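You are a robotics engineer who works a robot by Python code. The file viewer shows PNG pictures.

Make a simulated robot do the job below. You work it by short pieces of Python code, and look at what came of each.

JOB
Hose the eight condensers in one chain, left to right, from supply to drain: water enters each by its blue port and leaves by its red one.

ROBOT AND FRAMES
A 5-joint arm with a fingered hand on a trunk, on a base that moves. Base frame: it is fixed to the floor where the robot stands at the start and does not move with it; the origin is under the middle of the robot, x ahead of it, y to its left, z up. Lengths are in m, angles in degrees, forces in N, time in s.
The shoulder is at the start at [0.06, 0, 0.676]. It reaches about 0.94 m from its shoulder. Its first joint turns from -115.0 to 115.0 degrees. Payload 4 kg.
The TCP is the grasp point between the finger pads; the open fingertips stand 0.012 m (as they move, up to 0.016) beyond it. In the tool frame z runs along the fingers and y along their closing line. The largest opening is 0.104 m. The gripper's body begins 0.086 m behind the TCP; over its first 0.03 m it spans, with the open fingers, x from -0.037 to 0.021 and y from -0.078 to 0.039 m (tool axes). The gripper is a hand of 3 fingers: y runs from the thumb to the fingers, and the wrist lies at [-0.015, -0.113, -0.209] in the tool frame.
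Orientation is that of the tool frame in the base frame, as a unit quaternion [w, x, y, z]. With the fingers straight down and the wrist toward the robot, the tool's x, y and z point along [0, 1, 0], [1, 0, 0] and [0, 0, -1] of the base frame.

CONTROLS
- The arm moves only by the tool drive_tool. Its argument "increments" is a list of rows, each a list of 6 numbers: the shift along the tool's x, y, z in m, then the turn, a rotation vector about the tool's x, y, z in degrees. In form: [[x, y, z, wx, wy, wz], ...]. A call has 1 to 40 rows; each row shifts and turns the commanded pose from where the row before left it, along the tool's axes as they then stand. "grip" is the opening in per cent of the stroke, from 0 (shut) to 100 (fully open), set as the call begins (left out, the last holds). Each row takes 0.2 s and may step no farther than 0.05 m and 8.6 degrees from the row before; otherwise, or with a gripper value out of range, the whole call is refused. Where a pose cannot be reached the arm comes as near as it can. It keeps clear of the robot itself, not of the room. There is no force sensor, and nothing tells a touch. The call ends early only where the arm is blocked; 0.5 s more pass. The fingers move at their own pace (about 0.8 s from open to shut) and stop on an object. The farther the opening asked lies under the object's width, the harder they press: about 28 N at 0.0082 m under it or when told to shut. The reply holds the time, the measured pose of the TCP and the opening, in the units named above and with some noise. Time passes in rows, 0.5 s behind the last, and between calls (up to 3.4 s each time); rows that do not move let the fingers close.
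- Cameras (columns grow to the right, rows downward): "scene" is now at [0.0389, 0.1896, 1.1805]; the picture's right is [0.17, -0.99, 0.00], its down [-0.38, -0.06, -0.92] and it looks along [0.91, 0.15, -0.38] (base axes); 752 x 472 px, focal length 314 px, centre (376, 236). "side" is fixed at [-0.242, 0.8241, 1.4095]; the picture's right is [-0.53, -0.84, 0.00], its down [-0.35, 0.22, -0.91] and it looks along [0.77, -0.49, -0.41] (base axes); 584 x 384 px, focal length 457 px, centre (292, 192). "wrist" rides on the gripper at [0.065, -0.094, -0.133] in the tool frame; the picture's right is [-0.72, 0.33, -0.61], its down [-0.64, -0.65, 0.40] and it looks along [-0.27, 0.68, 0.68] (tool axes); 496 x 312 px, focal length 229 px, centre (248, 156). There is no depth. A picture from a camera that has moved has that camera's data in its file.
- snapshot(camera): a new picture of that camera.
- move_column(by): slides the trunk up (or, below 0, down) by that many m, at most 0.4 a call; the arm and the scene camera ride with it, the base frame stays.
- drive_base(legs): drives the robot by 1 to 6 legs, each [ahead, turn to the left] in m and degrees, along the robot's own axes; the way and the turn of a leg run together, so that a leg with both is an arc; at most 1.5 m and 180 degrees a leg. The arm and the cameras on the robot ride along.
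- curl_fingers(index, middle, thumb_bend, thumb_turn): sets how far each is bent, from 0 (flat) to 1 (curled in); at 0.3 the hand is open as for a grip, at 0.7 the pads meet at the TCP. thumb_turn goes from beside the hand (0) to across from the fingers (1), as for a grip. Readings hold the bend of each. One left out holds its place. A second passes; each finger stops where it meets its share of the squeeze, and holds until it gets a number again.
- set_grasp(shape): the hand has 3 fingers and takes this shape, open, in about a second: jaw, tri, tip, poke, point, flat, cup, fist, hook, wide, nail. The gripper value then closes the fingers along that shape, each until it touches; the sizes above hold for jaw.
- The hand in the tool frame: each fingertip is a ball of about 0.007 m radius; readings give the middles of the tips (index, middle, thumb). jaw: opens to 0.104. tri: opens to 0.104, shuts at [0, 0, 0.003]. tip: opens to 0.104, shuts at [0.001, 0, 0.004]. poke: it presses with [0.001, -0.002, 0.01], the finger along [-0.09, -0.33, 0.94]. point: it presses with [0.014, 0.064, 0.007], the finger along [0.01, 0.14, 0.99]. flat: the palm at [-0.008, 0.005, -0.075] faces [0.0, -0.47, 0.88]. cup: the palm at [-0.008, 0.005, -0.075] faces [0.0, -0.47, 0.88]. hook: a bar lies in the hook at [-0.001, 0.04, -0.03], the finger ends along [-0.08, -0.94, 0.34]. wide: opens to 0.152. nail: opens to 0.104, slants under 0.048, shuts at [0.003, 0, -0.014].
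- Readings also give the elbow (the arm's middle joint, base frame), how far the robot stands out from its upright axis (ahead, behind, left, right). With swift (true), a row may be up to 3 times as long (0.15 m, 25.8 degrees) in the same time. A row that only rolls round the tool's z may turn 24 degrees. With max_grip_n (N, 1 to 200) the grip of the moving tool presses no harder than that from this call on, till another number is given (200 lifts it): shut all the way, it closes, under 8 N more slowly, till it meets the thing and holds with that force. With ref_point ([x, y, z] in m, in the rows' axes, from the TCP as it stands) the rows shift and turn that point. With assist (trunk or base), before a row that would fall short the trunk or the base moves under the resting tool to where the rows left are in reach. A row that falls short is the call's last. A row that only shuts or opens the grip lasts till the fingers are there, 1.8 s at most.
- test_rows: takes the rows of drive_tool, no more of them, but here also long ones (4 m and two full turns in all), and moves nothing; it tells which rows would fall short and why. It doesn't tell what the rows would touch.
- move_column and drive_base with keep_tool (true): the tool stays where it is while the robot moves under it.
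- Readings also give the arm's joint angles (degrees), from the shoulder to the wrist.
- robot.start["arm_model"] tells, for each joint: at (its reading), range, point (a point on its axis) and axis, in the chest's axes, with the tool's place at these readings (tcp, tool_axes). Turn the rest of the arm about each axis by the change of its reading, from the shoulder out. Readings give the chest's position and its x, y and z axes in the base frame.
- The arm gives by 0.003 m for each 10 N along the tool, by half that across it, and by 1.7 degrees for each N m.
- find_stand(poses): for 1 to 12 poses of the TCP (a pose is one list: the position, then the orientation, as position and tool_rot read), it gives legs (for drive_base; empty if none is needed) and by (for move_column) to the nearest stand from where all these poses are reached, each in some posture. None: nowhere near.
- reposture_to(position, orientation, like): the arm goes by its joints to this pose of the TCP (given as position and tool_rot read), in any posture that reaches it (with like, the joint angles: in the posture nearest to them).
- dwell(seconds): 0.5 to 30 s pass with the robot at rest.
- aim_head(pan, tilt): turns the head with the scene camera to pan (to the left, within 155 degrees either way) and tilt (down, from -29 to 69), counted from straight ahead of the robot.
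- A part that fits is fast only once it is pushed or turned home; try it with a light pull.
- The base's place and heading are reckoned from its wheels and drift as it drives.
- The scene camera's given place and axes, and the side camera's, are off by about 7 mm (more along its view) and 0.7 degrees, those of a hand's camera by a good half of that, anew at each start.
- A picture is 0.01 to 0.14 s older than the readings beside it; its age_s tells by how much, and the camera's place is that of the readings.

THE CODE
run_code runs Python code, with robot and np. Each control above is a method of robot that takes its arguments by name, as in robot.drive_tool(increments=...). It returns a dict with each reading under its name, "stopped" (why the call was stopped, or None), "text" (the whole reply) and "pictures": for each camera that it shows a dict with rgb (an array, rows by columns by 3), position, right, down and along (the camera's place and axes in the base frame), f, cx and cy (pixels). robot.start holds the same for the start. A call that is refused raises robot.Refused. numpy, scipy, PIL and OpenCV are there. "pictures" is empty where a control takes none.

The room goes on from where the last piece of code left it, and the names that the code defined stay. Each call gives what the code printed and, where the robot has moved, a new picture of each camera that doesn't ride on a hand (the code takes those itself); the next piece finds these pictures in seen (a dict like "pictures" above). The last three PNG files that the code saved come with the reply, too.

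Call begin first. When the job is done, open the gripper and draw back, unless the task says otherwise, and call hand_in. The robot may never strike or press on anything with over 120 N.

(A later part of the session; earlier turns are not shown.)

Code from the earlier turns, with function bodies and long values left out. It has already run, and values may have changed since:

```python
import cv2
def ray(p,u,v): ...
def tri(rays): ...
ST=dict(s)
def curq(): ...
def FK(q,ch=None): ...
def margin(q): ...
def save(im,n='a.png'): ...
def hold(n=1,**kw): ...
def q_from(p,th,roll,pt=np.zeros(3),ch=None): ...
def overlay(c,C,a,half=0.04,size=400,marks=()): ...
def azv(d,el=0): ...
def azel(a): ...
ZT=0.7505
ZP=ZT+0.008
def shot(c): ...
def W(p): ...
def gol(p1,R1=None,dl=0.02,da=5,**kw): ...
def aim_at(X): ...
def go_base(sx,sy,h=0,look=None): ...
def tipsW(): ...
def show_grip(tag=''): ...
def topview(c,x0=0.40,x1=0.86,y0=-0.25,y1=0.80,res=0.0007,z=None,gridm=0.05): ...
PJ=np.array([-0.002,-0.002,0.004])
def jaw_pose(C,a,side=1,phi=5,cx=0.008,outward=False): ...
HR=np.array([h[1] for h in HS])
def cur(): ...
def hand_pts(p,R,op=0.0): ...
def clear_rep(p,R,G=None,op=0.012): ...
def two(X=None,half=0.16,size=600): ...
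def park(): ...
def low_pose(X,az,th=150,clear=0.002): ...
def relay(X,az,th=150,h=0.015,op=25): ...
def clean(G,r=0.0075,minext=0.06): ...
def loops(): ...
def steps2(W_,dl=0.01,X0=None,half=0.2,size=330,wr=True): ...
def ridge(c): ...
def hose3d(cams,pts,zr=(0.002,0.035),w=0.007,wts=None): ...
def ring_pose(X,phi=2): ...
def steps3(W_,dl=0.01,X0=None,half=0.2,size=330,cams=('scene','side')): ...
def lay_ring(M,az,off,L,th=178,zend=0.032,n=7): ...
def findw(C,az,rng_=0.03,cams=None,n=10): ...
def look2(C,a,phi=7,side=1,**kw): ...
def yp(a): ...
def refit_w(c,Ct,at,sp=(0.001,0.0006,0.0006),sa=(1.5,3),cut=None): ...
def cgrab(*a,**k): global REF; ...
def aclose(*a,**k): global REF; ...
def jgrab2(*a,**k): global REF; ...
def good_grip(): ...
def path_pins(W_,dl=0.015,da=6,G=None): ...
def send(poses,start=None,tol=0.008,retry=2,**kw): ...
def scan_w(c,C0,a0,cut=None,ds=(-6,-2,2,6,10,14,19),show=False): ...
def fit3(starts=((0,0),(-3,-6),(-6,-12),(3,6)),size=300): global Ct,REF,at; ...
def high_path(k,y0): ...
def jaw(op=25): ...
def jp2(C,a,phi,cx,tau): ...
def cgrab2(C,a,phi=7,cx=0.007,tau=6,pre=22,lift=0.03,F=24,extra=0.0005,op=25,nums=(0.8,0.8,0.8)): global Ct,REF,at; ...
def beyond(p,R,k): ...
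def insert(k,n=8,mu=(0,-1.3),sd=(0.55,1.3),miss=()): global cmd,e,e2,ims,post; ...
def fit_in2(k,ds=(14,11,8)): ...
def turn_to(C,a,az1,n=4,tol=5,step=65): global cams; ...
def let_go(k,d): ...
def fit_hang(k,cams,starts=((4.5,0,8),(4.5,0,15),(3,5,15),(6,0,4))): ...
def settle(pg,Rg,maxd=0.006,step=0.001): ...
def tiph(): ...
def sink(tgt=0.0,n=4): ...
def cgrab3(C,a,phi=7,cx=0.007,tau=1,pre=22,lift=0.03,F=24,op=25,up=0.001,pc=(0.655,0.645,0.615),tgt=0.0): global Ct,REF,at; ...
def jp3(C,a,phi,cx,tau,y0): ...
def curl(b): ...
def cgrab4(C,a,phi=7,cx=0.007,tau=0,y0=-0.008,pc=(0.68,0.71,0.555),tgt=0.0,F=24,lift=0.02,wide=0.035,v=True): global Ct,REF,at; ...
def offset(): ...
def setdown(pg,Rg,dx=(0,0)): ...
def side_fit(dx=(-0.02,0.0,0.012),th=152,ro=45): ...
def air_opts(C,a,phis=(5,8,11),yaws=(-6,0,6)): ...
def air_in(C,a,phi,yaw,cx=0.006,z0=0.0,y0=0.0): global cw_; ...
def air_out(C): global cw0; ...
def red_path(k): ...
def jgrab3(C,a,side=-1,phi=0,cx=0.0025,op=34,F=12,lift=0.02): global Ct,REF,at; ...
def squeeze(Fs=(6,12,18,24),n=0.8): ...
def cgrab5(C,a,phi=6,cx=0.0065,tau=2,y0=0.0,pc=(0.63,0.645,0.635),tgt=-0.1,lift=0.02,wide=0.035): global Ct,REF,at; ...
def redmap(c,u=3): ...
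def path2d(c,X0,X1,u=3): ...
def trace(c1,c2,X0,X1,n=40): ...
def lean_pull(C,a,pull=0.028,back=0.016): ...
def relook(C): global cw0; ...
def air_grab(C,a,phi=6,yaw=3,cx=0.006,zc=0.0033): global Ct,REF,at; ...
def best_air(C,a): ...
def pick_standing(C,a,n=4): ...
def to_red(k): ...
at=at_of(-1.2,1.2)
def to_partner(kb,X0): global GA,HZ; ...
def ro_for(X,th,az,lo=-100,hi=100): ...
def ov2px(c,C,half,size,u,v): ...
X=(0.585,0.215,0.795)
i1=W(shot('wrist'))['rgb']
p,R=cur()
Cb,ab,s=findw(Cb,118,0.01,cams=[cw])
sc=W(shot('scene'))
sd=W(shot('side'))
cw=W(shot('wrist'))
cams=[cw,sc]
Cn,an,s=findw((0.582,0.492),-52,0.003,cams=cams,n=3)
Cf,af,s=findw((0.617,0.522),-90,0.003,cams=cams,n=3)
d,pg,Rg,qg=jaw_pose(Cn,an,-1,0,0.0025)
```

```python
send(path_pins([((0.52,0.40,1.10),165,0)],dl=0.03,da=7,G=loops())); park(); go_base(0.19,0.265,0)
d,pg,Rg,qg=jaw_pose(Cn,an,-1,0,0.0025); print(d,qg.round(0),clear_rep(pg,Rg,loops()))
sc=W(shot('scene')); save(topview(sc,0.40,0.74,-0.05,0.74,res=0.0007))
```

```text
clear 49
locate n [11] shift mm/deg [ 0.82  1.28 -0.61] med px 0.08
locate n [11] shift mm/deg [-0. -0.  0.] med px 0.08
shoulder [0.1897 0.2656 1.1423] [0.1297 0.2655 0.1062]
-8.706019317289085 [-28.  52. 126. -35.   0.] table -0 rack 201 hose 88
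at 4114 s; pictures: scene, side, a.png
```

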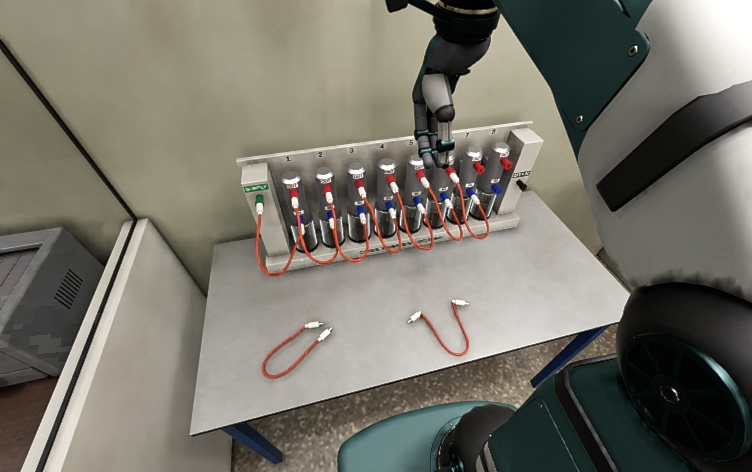

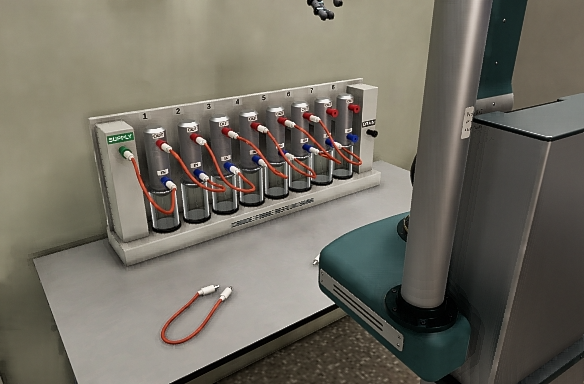

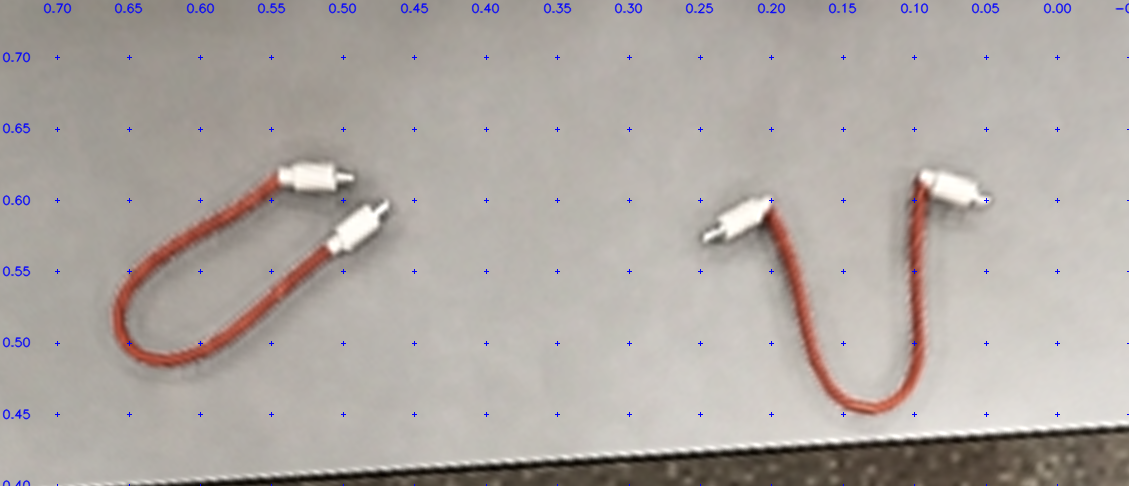

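```python
send(path_pins([((0.55,0.42,1.12),165,0),((0.56,0.47,0.87),148,0)],dl=0.03,da=7,G=loops())); jaw(30)
Cn,an,im,s,cw=look2(Cn,an,0,side=-1); Cf,af,s=findw(Cf,-91,0.002,cams=[cw],n=2)
d,pg,Rg,qg=jaw_pose(Cn,an,-1,0,0.0025)
for half in (0.021,):
    T=np.array([[0.006,half,0.004],[-0.011,half,0.004],[0,-half,0.003]])@Rg.T+pg
    for t in T:
        v=t-Cf; w=t-Cn; print(half,t.round(3),'far: along %.1f perp %.1f'%(v@af*1000,np.cross(af,v)[2]*1000),' near: along %.1f perp %.1f'%(w@an*1000,np.cross(an,w)[2]*1000))
print(ST['fingertips'])
save(np.hstack([im,cv2.resize(cw['rgb'],(636,400))]))
```

```text
clear 28
look [0.5813 0.4909 0.7585] az -50.8 [67.2] yaw off -10.2
found [0.6171 0.5205 0.7585] az -91.0 [64.7]
0.021 [0.596 0.508 0.758] far: along 12.6 perp -21.1  near: along -4.3 perp 22.2
0.021 [0.604 0.493 0.758] far: along 27.4 perp -12.8  near: along 12.4 perp 19.0
0.021 [0.562 0.483 0.759] far: along 38.3 perp -54.8  near: along -6.4 perp -20.1
[[0.0065, 0.021, 0.0036], [-0.0105, 0.0231, 0.0043], [-0.0007, -0.0238, 0.0022]]
at 4123 s; pictures: scene, side, a.png
```

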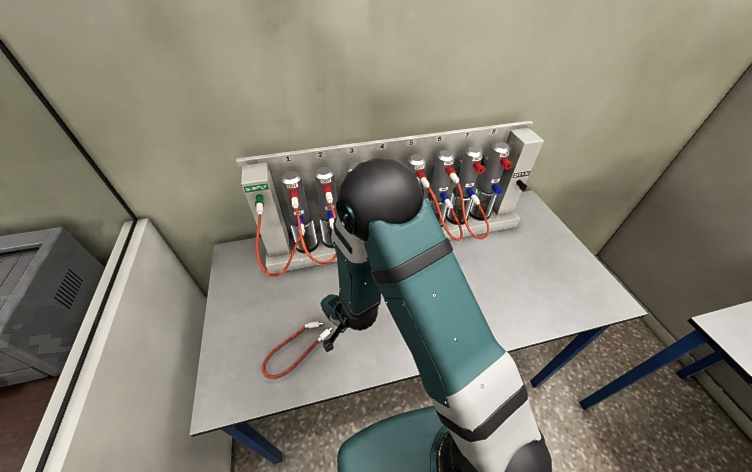

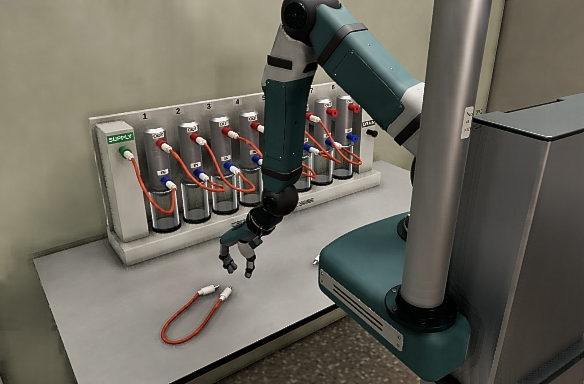

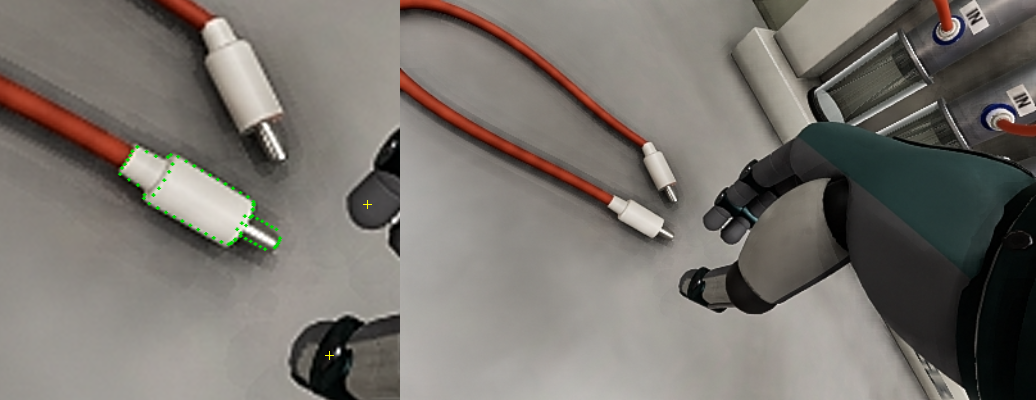

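```python
pg,Rg,ims=jgrab3(Cn,an,-1,0,0.003,op=28,F=12); save(np.hstack(ims))
```

```text
yaw off -11 [-28.  51. 127. -35.   0.] table -0 rack 202 hose 90
down [-0.3 -0.4 -0.3] tips [7.8 7.1 8.3]
jaw gap 0.0093 [[6.3, 11.5, 3.8], [-11.6, 11.1, 4.4], [-0.7, -14.2, 3.2]] [0.67, 0.67, 0.65, 1.0]
up gap 0.0093 [[5.0, 11.4, 3.6], [-11.6, 11.1, 4.4], [-0.7, -14.2, 3.2]] [0.67, 0.67, 0.65, 1.0]
at 4130 s; pictures: scene, side, a.png
```

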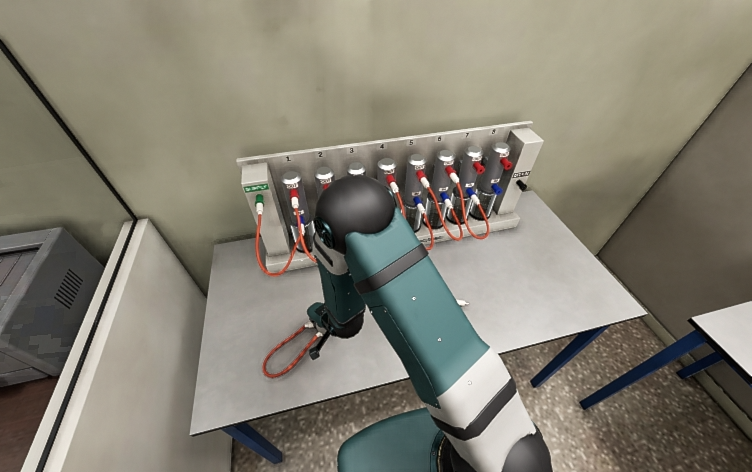

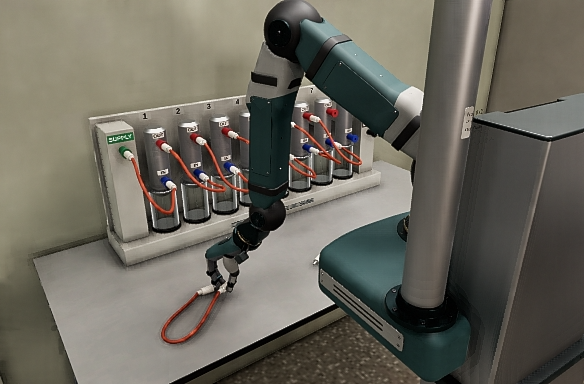

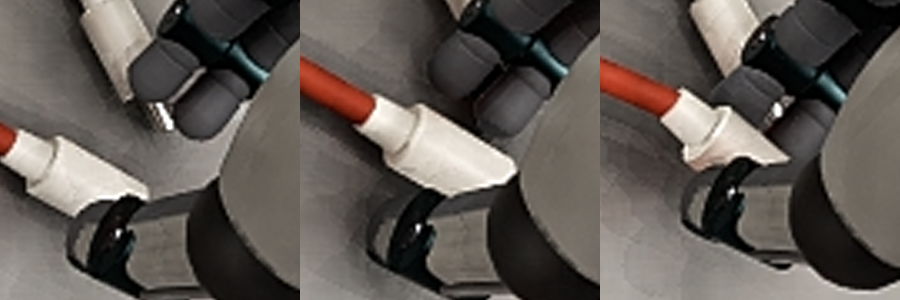

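```python
WW=[((0.56,0.50,0.85),146,0),((0.54,0.52,0.94),152,0),((0.535,0.52,1.02),160,0),((0.535,0.52,1.09),168,0)]
P=path_pins(WW,dl=0.01,da=5,G=loops())
im=steps3(WW,dl=0.01,X0=(0.55,0.52,0.9),half=0.22,size=380); show_grip('lift'); save(im)
```

```text
clear 38
lift gap 0.0091 [[5.0, 11.4, 3.6], [-11.4, 9.8, 3.5], [-0.6, -13.8, 2.2]] [0.67, 0.67, 0.65, 1.0]
at 4140 s; pictures: scene, side, a.png
```

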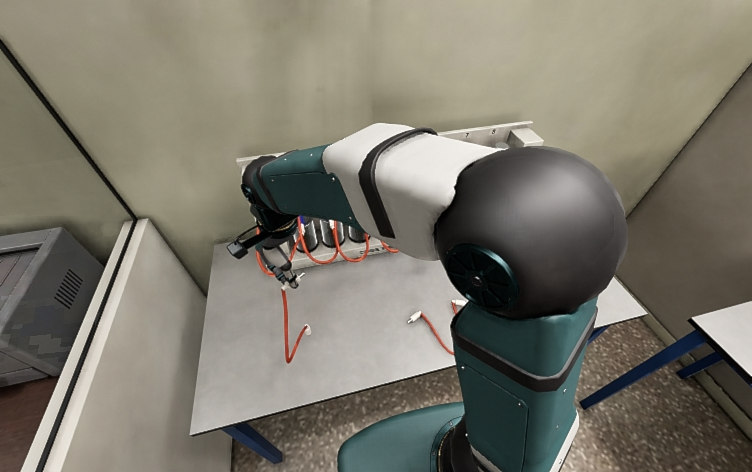

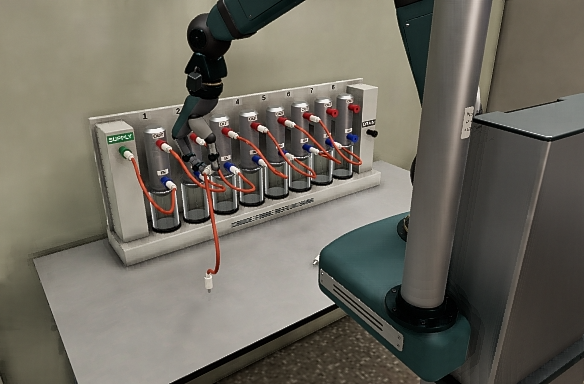

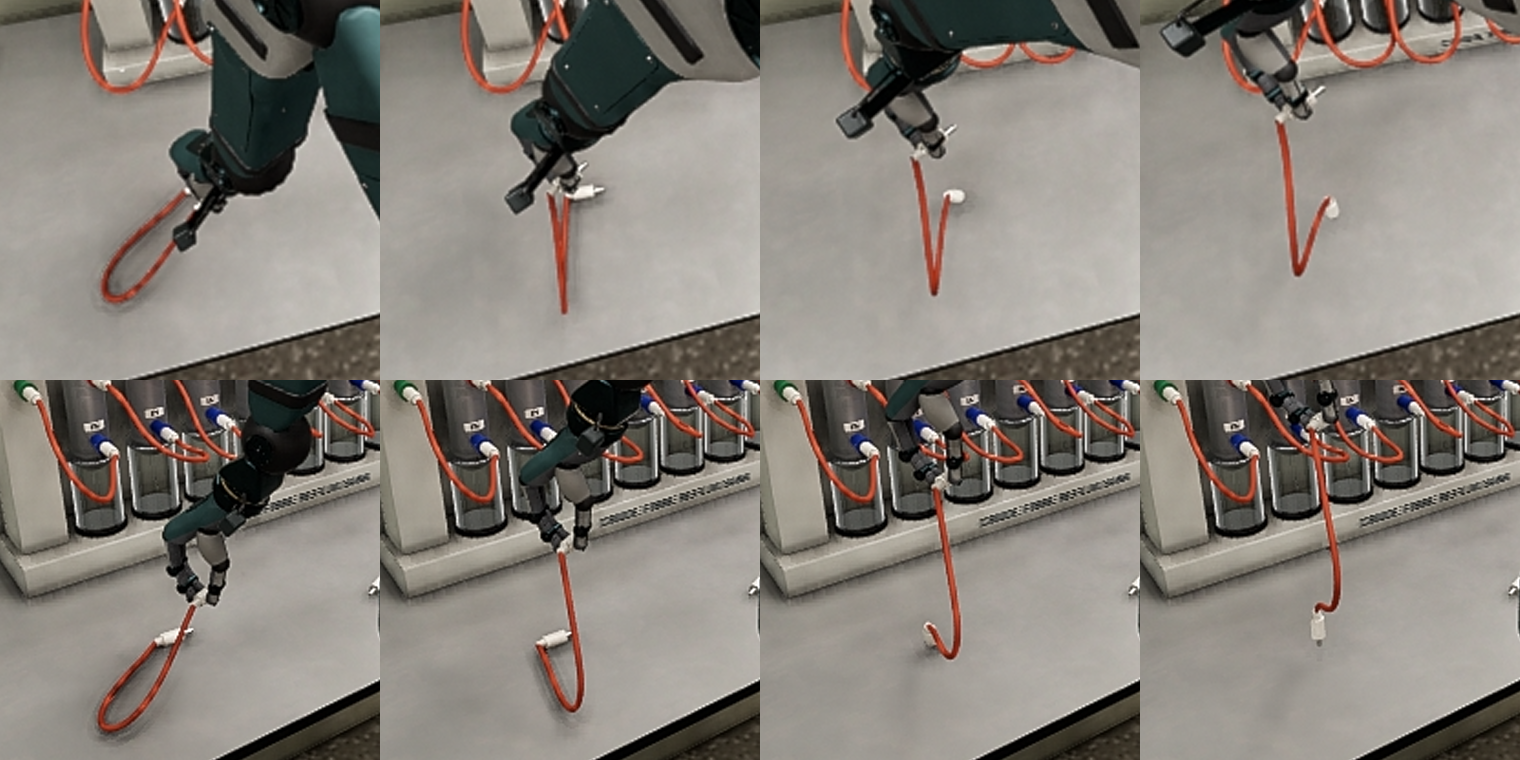

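```python
WW=[((0.54,0.48,1.10),178,40),((0.545,0.44,1.10),180,100),((0.55,0.40,1.10),180,158)]
send(path_pins(WW,dl=0.01,da=5,G=loops())); hold(4); show_grip('turned'); p,R=cur(); print(azel(R@at),curq().round(0)); save(two((0.55,0.40,0.92),0.22))
```

```text
clear 126
turned gap 0.0094 [[5.6, 10.0, 3.9], [-10.7, 10.8, 4.4], [0.0, -15.8, 2.8]] [0.68, 0.68, 0.65, 1.0]
[132.  -0.] [-20.  -3. 124.  60. 158.]
at 4149 s; pictures: scene, side, a.png
```

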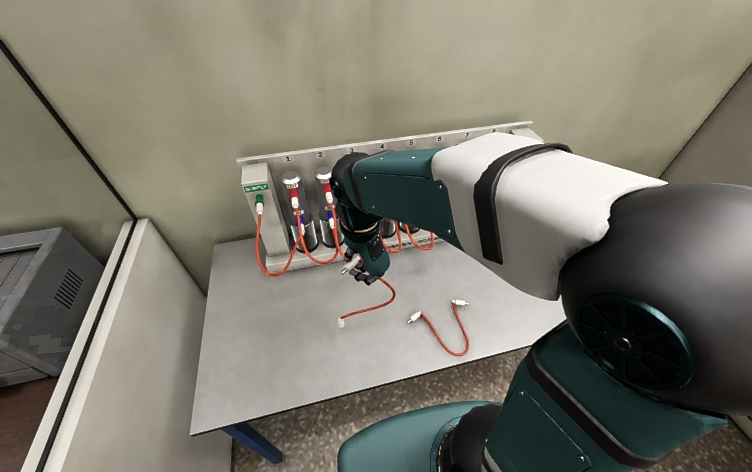

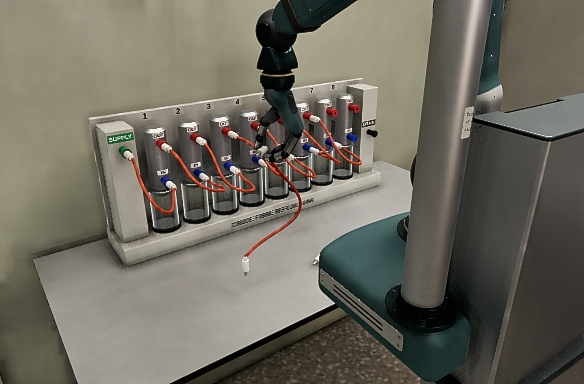

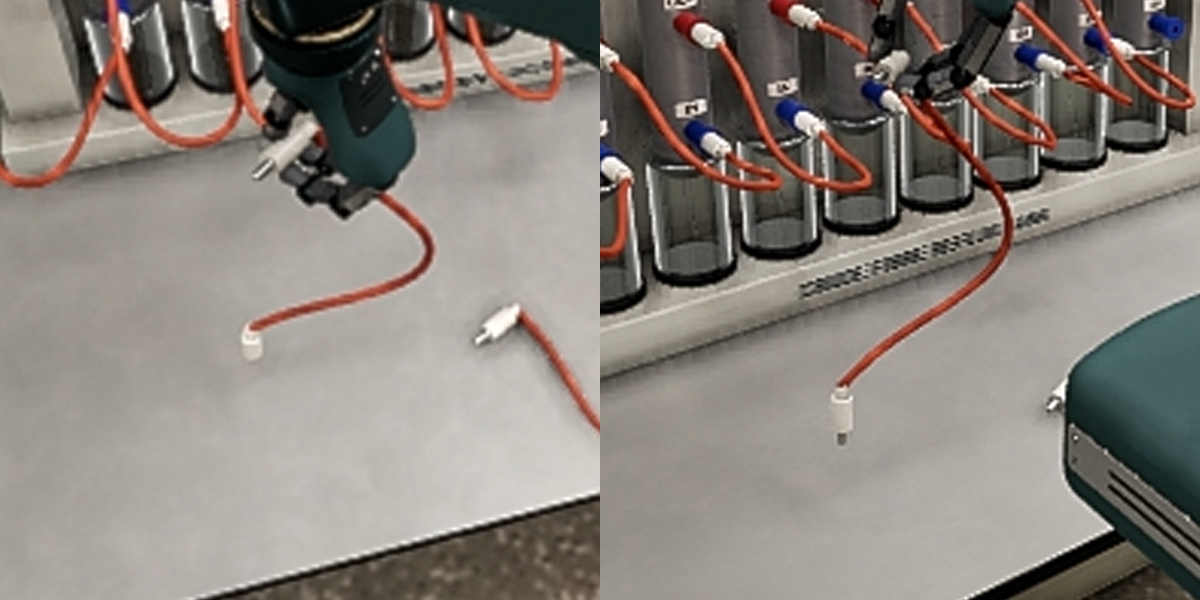

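```python
sc=W(shot('scene')); sd=W(shot('side')); Xp,e_=tri([ray(sc,341.5,323.5),ray(sd,246.5,266)]); print(Xp,e_,cur()[0])
Pt=trace(sc,sd,cur()[0]+[0.012,-0.015,-0.005],Xp+[0,0,0.025],16); print(Pt.round(3))
for X in [(0.52,0.39,1.02),(0.55,0.43,0.92),(0.565,0.46,0.84),(0.57,0.48,0.775)]:
    q,x=q_from(np.array(X),180,162,PJ); p,R=FK(q); print(X,q.round(0),round(margin(q),1),azel(R@at),clear_rep(p,R,loops()))
```

```text
[0.5717 0.4388 0.822 ] [0.0002, 0.0002] [0.5485 0.3962 1.1011]
[[0.572 0.376 1.074]
 [0.57  0.367 1.058]
 [0.565 0.355 1.041]
 [0.56  0.341 1.024]
 [0.557 0.327 1.004]
 [0.555 0.314 0.981]
 [0.553 0.308 0.957]
 [0.552 0.313 0.935]
 [0.554 0.326 0.917]
 [0.557 0.341 0.905]
 [0.559 0.357 0.897]
 [0.561 0.373 0.889]
 [0.564 0.389 0.881]
 [0.567 0.405 0.871]
 [0.57  0.421 0.861]
 [0.571 0.433 0.853]]
(0.52, 0.39, 1.02) [-21.  -0. 136.  45. 162.] 10.0 [128.7  -0. ] table 248 rack 269 hose 116
(0.55, 0.43, 0.92) [-24.  20. 131.  29. 162.] 10.0 [132.5  -0. ] table 148 rack 233 hose 73
(0.565, 0.46, 0.84) [-27.  35. 125.  20. 162.] 10.0 [135.4  -0. ] table 68 rack 213 hose 36
(0.57, 0.48, 0.775) [-29.  47. 119.  14. 162.] 10.0 [137.4  -0. ] table 3 rack 205 hose 15
at 4149 s; pictures: none, as the robot has not moved
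```

```python
d,pg_,Rg_,qg_=jp3(np.array([0.88,0.2656,ZP]),azv(84),6,0.0065,2,0); print(d,qg_.round(0),margin(qg_))
WW=[((0.50,0.36,1.075),180,158),((0.50,0.36,1.04),180,158),((0.53,0.39,0.95),180,158),((0.555,0.44,0.86),180,158),((0.568,0.475,0.80),180,158)]
P=path_pins(WW,dl=0.01,da=5,G=loops())
im=steps3(WW,dl=0.01,X0=(0.55,0.40,0.82),half=0.18,size=300); show_grip('low'); save(im)
```

```text
-3.853647097328638 [ 2. 68. 76. -4.  9.] 70.70572886117793
clear 11
low gap 0.0092 [[6.2, 9.9, 3.9], [-9.7, 11.3, 4.8], [0.6, -15.1, 3.1]] [0.68, 0.67, 0.65, 1.0]
at 4160 s; pictures: scene, side, a.png
```

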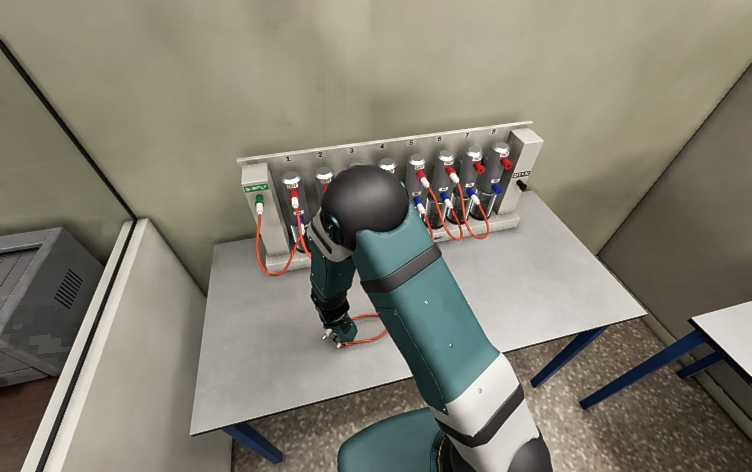

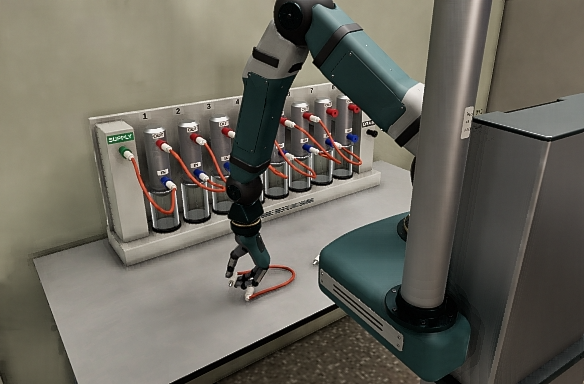

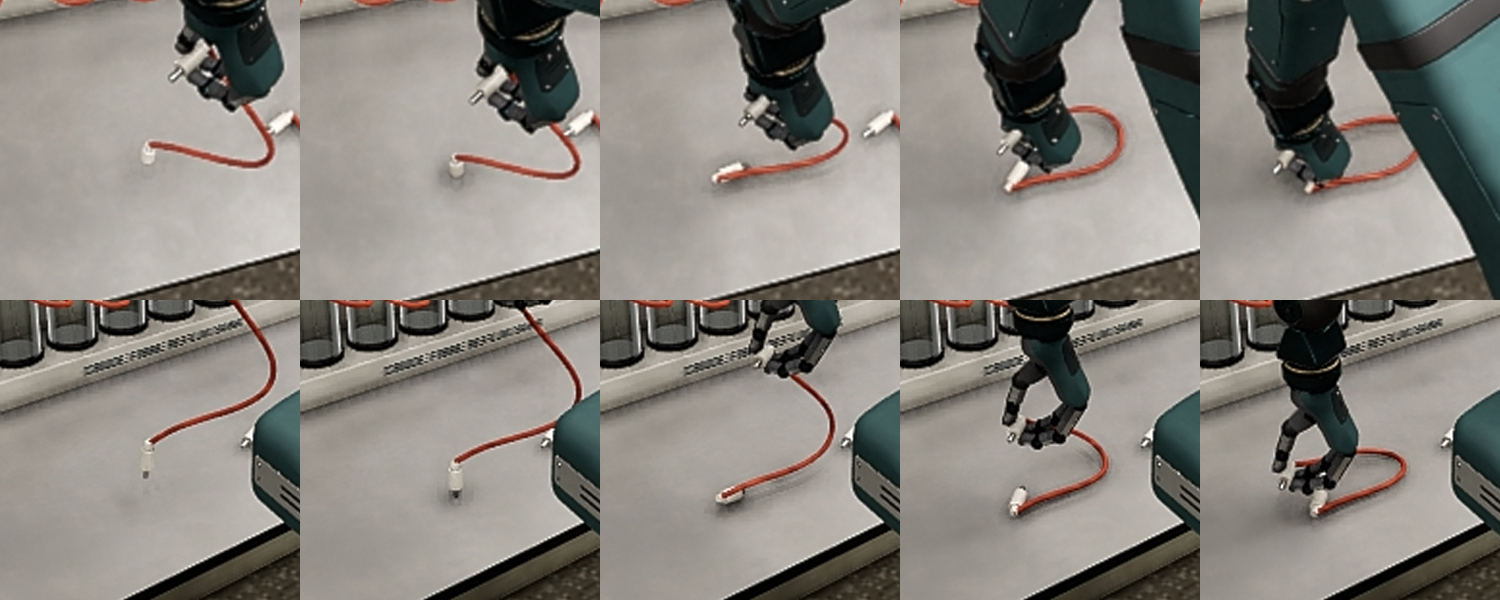

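```python
sc=W(shot('scene')); sd=W(shot('side')); cw=W(shot('wrist'))
save(np.hstack([topview(c,0.44,0.68,0.28,0.58,res=0.0006) for c in (sc,sd,cw)]))
for X in [(0.58,0.50,0.775),(0.575,0.51,0.775)]:
    q,x=q_from(np.array(X),180,158,PJ); p,R=FK(q); hp=hand_pts(p,R,0.01); print(X,clear_rep(p,R,loops()),np.c_[hp,HR][hp[:,2]-HR<0.782].round(3))
```

```text
(0.58, 0.5, 0.775) table 3 rack 189 hose -4 [[0.577 0.481 0.762 0.007]
 [0.575 0.478 0.764 0.007]
 [0.573 0.476 0.765 0.007]
 [0.571 0.473 0.766 0.008]
 [0.568 0.47  0.768 0.008]
 [0.566 0.467 0.769 0.008]
 [0.566 0.467 0.769 0.008]
 [0.564 0.464 0.771 0.008]
 [0.561 0.46  0.772 0.008]
 [0.558 0.457 0.774 0.009]
 [0.555 0.453 0.776 0.009]
 [0.553 0.449 0.777 0.009]
 [0.553 0.449 0.777 0.009]
 [0.55  0.445 0.785 0.009]
 [0.562 0.491 0.762 0.007]
 [0.56  0.488 0.763 0.007]
 [0.558 0.485 0.765 0.007]
 [0.555 0.482 0.766 0.008]
 [0.553 0.479 0.767 0.008]
 [0.551 0.476 0.769 0.008]
 [0.551 0.476 0.769 0.008]
 [0.548 0.473 0.77  0.008]
 [0.545 0.469 0.772 0.008]
 [0.542 0.466 0.774 0.009]
 [0.539 0.463 0.775 0.009]
 [0.536 0.459 0.777 0.009]
 [0.536 0.459 0.777 0.009]
 [0.533 0.456 0.785 0.009]
 [0.591 0.512 0.788 0.009]]
(0.575, 0.51, 0.775) table 3 rack 192 hose 1 [[0.572 0.491 0.762 0.007]
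 [0.57  0.488 0.764 0.007]
 [0.568 0.485 0.765 0.007]
 [0.566 0.483 0.766 0.008]
 [0.564 0.48  0.768 0.008]
 [0.562 0.477 0.769 0.008]
 [0.562 0.477 0.769 0.008]
 [0.559 0.473 0.771 0.008]
 [0.557 0.47  0.772 0.008]
 [0.554 0.466 0.774 0.009]
 [0.552 0.462 0.776 0.009]
 [0.549 0.459 0.777 0.009]
 [0.549 0.459 0.777 0.009]
 [0.546 0.455 0.785 0.009]
 [0.557 0.501 0.762 0.007]
 [0.555 0.498 0.763 0.007]
 [0.553 0.495 0.765 0.007]
 [0.551 0.492 0.766 0.008]
 [0.548 0.489 0.767 0.008]
 [0.546 0.486 0.769 0.008]
 [0.546 0.486 0.769 0.008]
 [0.543 0.482 0.77  0.008]
 [0.541 0.479 0.772 0.008]
 [0.538 0.475 0.774 0.009]
 [0.535 0.472 0.775 0.009]
 [0.532 0.468 0.777 0.009]
 [0.532 0.468 0.777 0.009]
 [0.529 0.465 0.785 0.009]
 [0.585 0.523 0.788 0.009]]
at 4160 s; pictures: a.png
```

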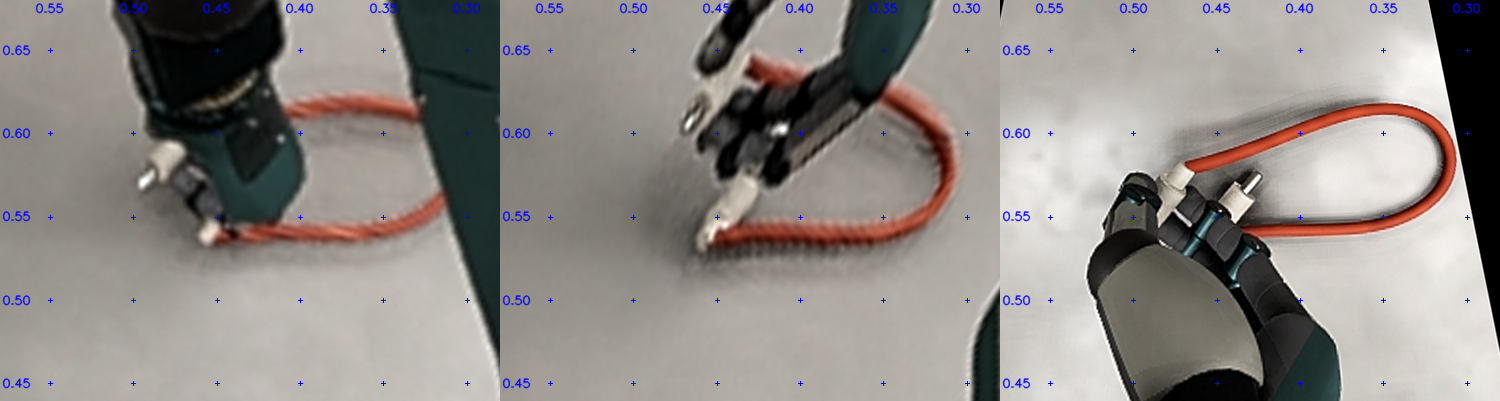

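```python
send(path_pins([((0.567,0.515,0.795),180,160),((0.567,0.52,0.7745),180,160)],dl=0.007,da=5,G=loops())); print(clear_rep(*cur(),loops()),(tipsW()[:,2]-ZT).round(4))
hold(2,grip=26); hold(1); i1=W(shot('wrist'))['rgb']
p,R=cur(); gol(p+[-0.012,-0.012,0.012],R,dl=0.006); gol(p+[-0.03,-0.02,0.06],R,dl=0.012); hold(1)
sc=W(shot('scene')); sd=W(shot('side')); cw=W(shot('wrist'))
save(np.hstack([topview(c,0.44,0.68,0.28,0.58,res=0.0006) for c in (sc,sd,cw)]))
```

```text
clear -1
table 2 rack 199 hose 10 [0.0159 0.0144 0.0316]
at 4168 s; pictures: scene, side, a.png
```

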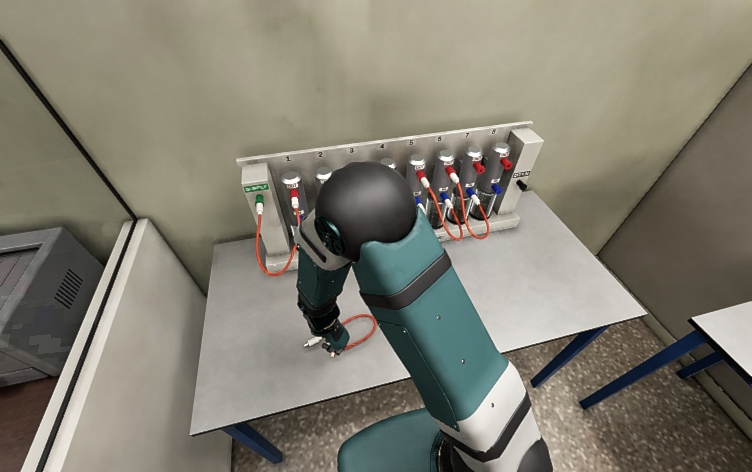

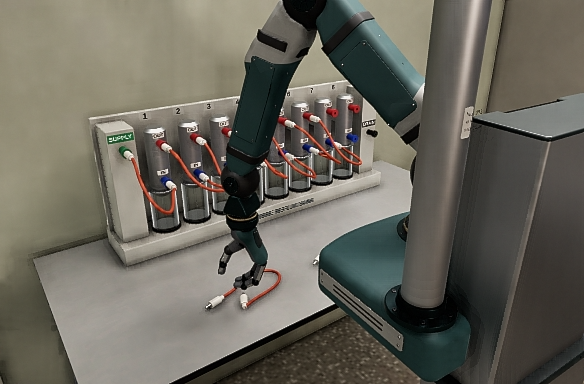

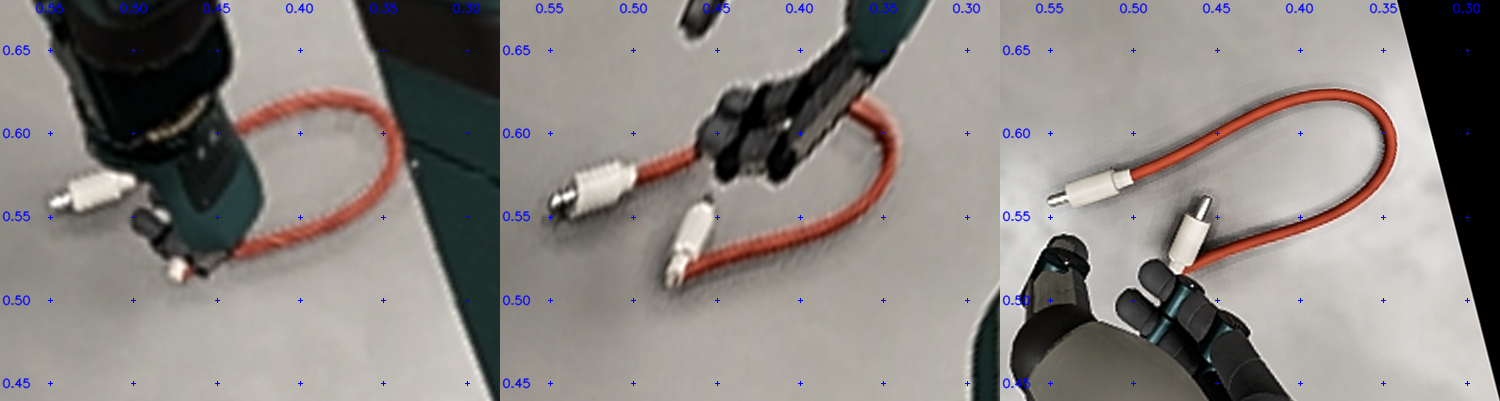

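```python
Cd,ad,s=findw((0.567,0.524),109,0.003,cams=[cw,sd],n=3)
send(path_pins([((0.50,0.48,0.87),178,150),((0.50,0.47,0.90),175,80),((0.52,0.48,0.88),160,20),((0.55,0.51,0.84),145,5)],dl=0.02,da=7,G=loops()))
Cd,ad=turn_to(Cd,ad,140,n=2); save(np.hstack([topview(c,0.44,0.68,0.28,0.60,res=0.0007) for c in cams]))
```

```text
found [0.567  0.5245 0.7585] az 107.3 [57.4, 53.2]
clear 51
found [0.5553 0.5146 0.7585] az 138.5 [54.2, 53.5, 62.0]
at 4186 s; pictures: scene, side, a.png
```

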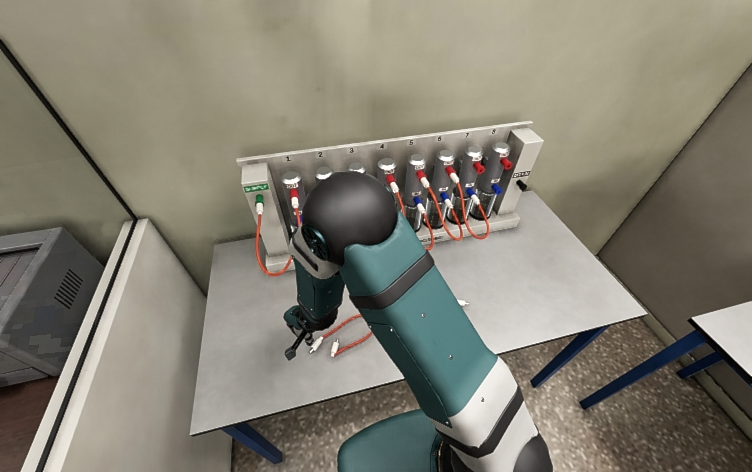

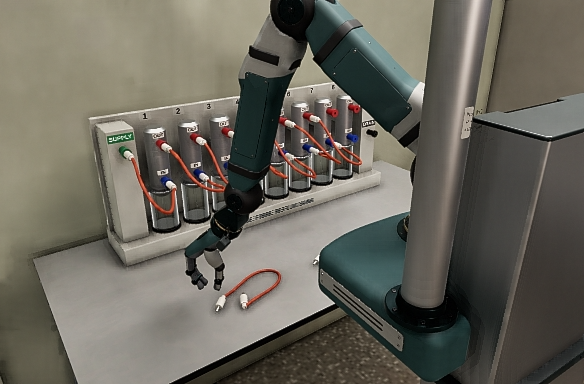

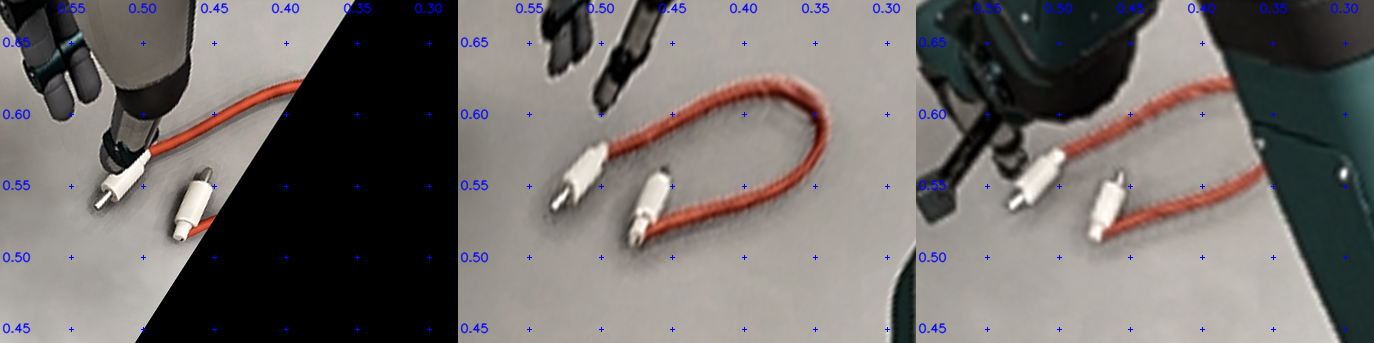

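```python
send(path_pins([((0.53,0.46,0.92),152,0),((0.52,0.40,1.12),165,0)],dl=0.03,da=7,G=loops())); park(); go_base(0.20,-0.07,0)
sc=W(shot('scene')); sd=W(shot('side')); save(topview(sc,0.40,0.74,-0.25,0.60,res=0.0007))
print(jp3(Cb,ab,6,0.0065,2,0)[0],jp3(Cd,ad,6,0.0065,2,0)[0])
```

```text
clear 50
locate n [8] shift mm/deg [ 6.52  4.57 -0.29] med px 0.09
locate n [9] shift mm/deg [-0.15  0.08 -0.01] med px 0.10
shoulder [ 0.1979 -0.0751  1.1416] [ 0.1379 -0.0744 -0.7372]
-1.7142966911083342 0.43915371795697533
at 4203 s; pictures: scene, side, a.png
```

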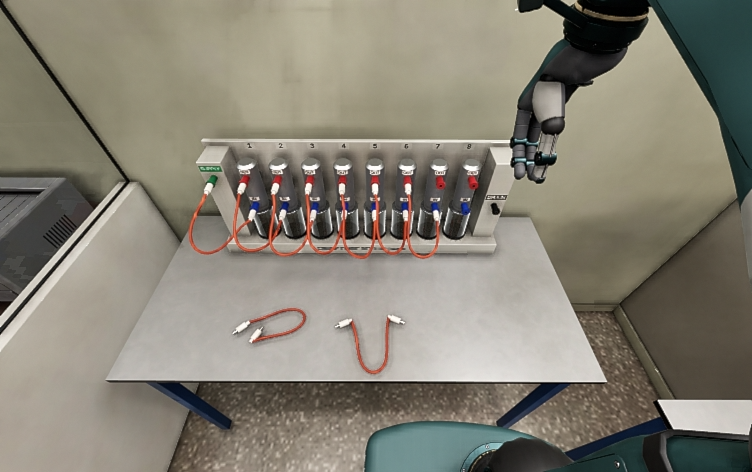

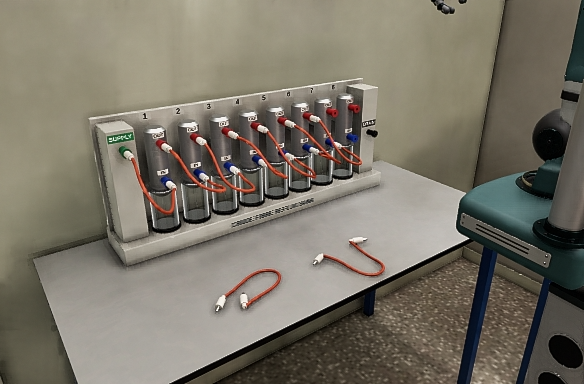

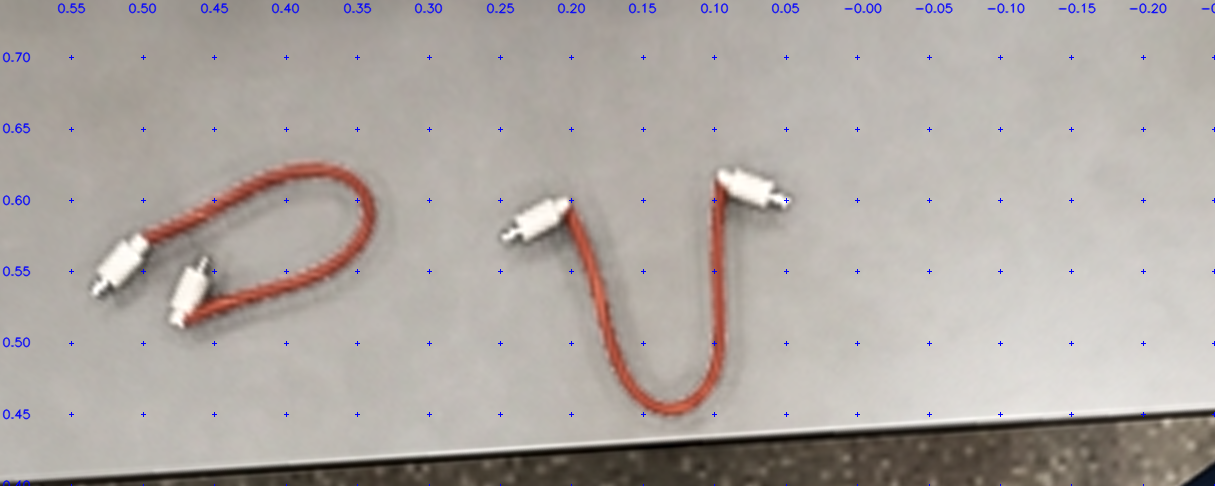

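```python
k='B8'
send(path_pins([((0.54,0.10,1.12),165,0),((0.555,0.20,0.87),146,5)],dl=0.03,da=7,G=loops())); jaw(30)
C,a,im,s,cw=look2(Cb,ab,7); save(np.hstack([im,cv2.resize(cw['rgb'],(636,400))]))
```

```text
clear 51
look [0.5878 0.2234 0.7585] az 117.9 [64.0] yaw off -2.8
at 4212 s; pictures: scene, side, a.png
```

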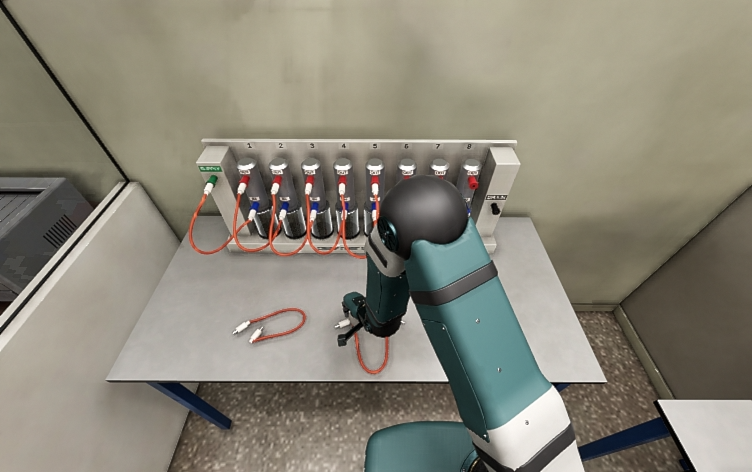

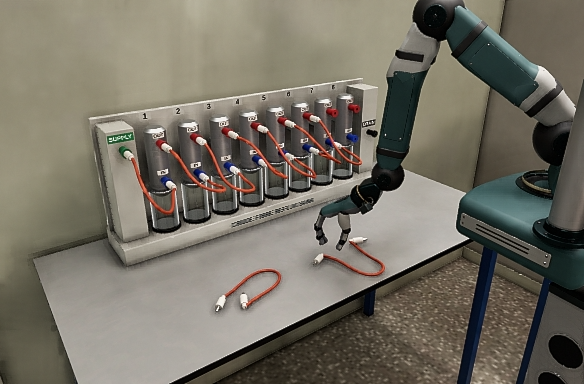

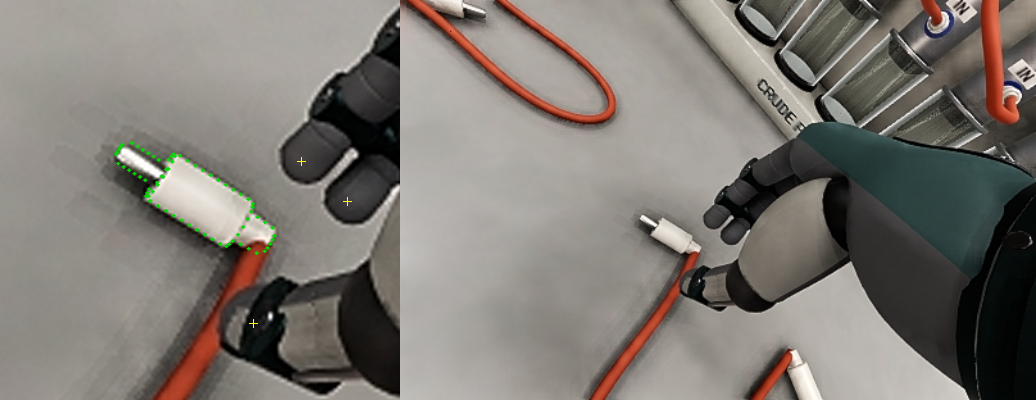

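```python
pg,Rg,ims=cgrab5(C,a); save(np.hstack(ims))
```

```text
yaw off -1 [-35.  53. 121. -34.   9.] table -1 rack 207 hose 97
sunk [ 1.3 -0.   0.1] 1
F24 gap 0.0091 [[6.5, 9.3, 0.5], [-9.9, 6.8, -1.2], [3.1, -13.9, 3.9]] [0.71, 0.71, 0.68, 1.0]
up gap 0.0091 [[6.5, 9.3, 0.5], [-9.9, 6.8, -1.2], [3.1, -13.9, 3.9]] [0.7, 0.71, 0.68, 1.0]
in hand [ 9.2 -3.2  5.1] yaw 1.6 phi 9.2 beta 8.3 [44.4, 46.8, 49.2] gap 0.0091 [79, 78, 80]
offset 2.0
at 4225 s; pictures: scene, side, a.png
```

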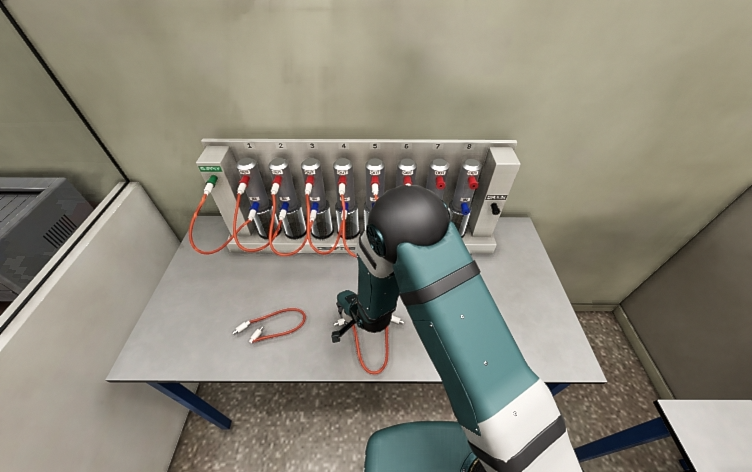

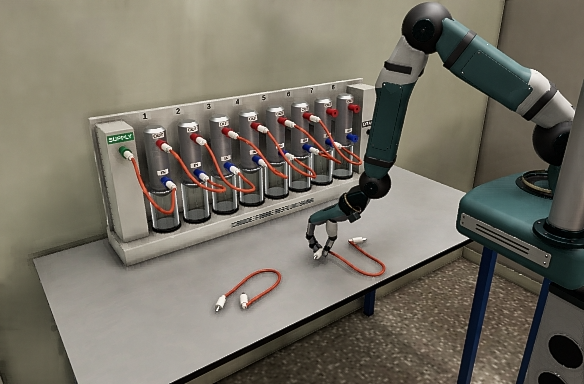

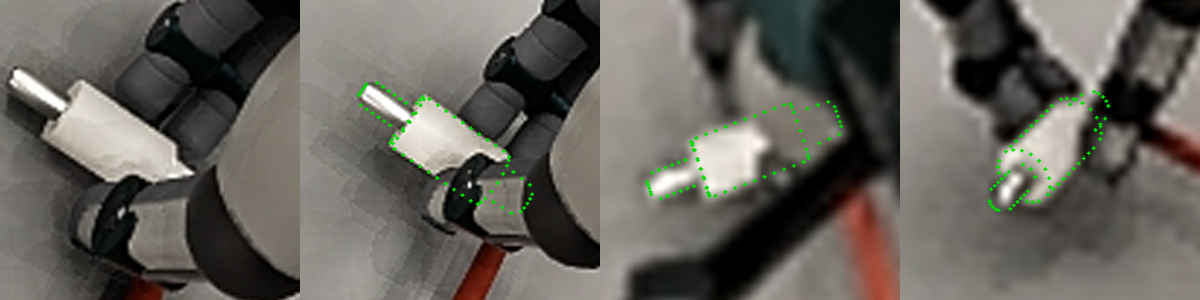

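```python
WW=[((0.572,0.18,0.87),144,9),((0.56,0.14,0.97),148,9),((0.555,0.10,1.08),152,9),((0.57,-0.03,1.09),150,20),((0.60,-0.135,1.09),140,50)]
P=path_pins(WW,dl=0.01,da=5,G=loops())
im=steps3(WW,dl=0.012,X0=(0.6,0.03,0.92),half=0.24,size=300); show_grip('hang'); save(im)
```

```text
clear 37
hang gap 0.0085 [[6.5, 9.3, 0.5], [-9.9, 6.8, -1.2], [2.3, -14.2, 3.3]] [0.71, 0.71, 0.67, 1.0]
at 4238 s; pictures: scene, side, a.png
```

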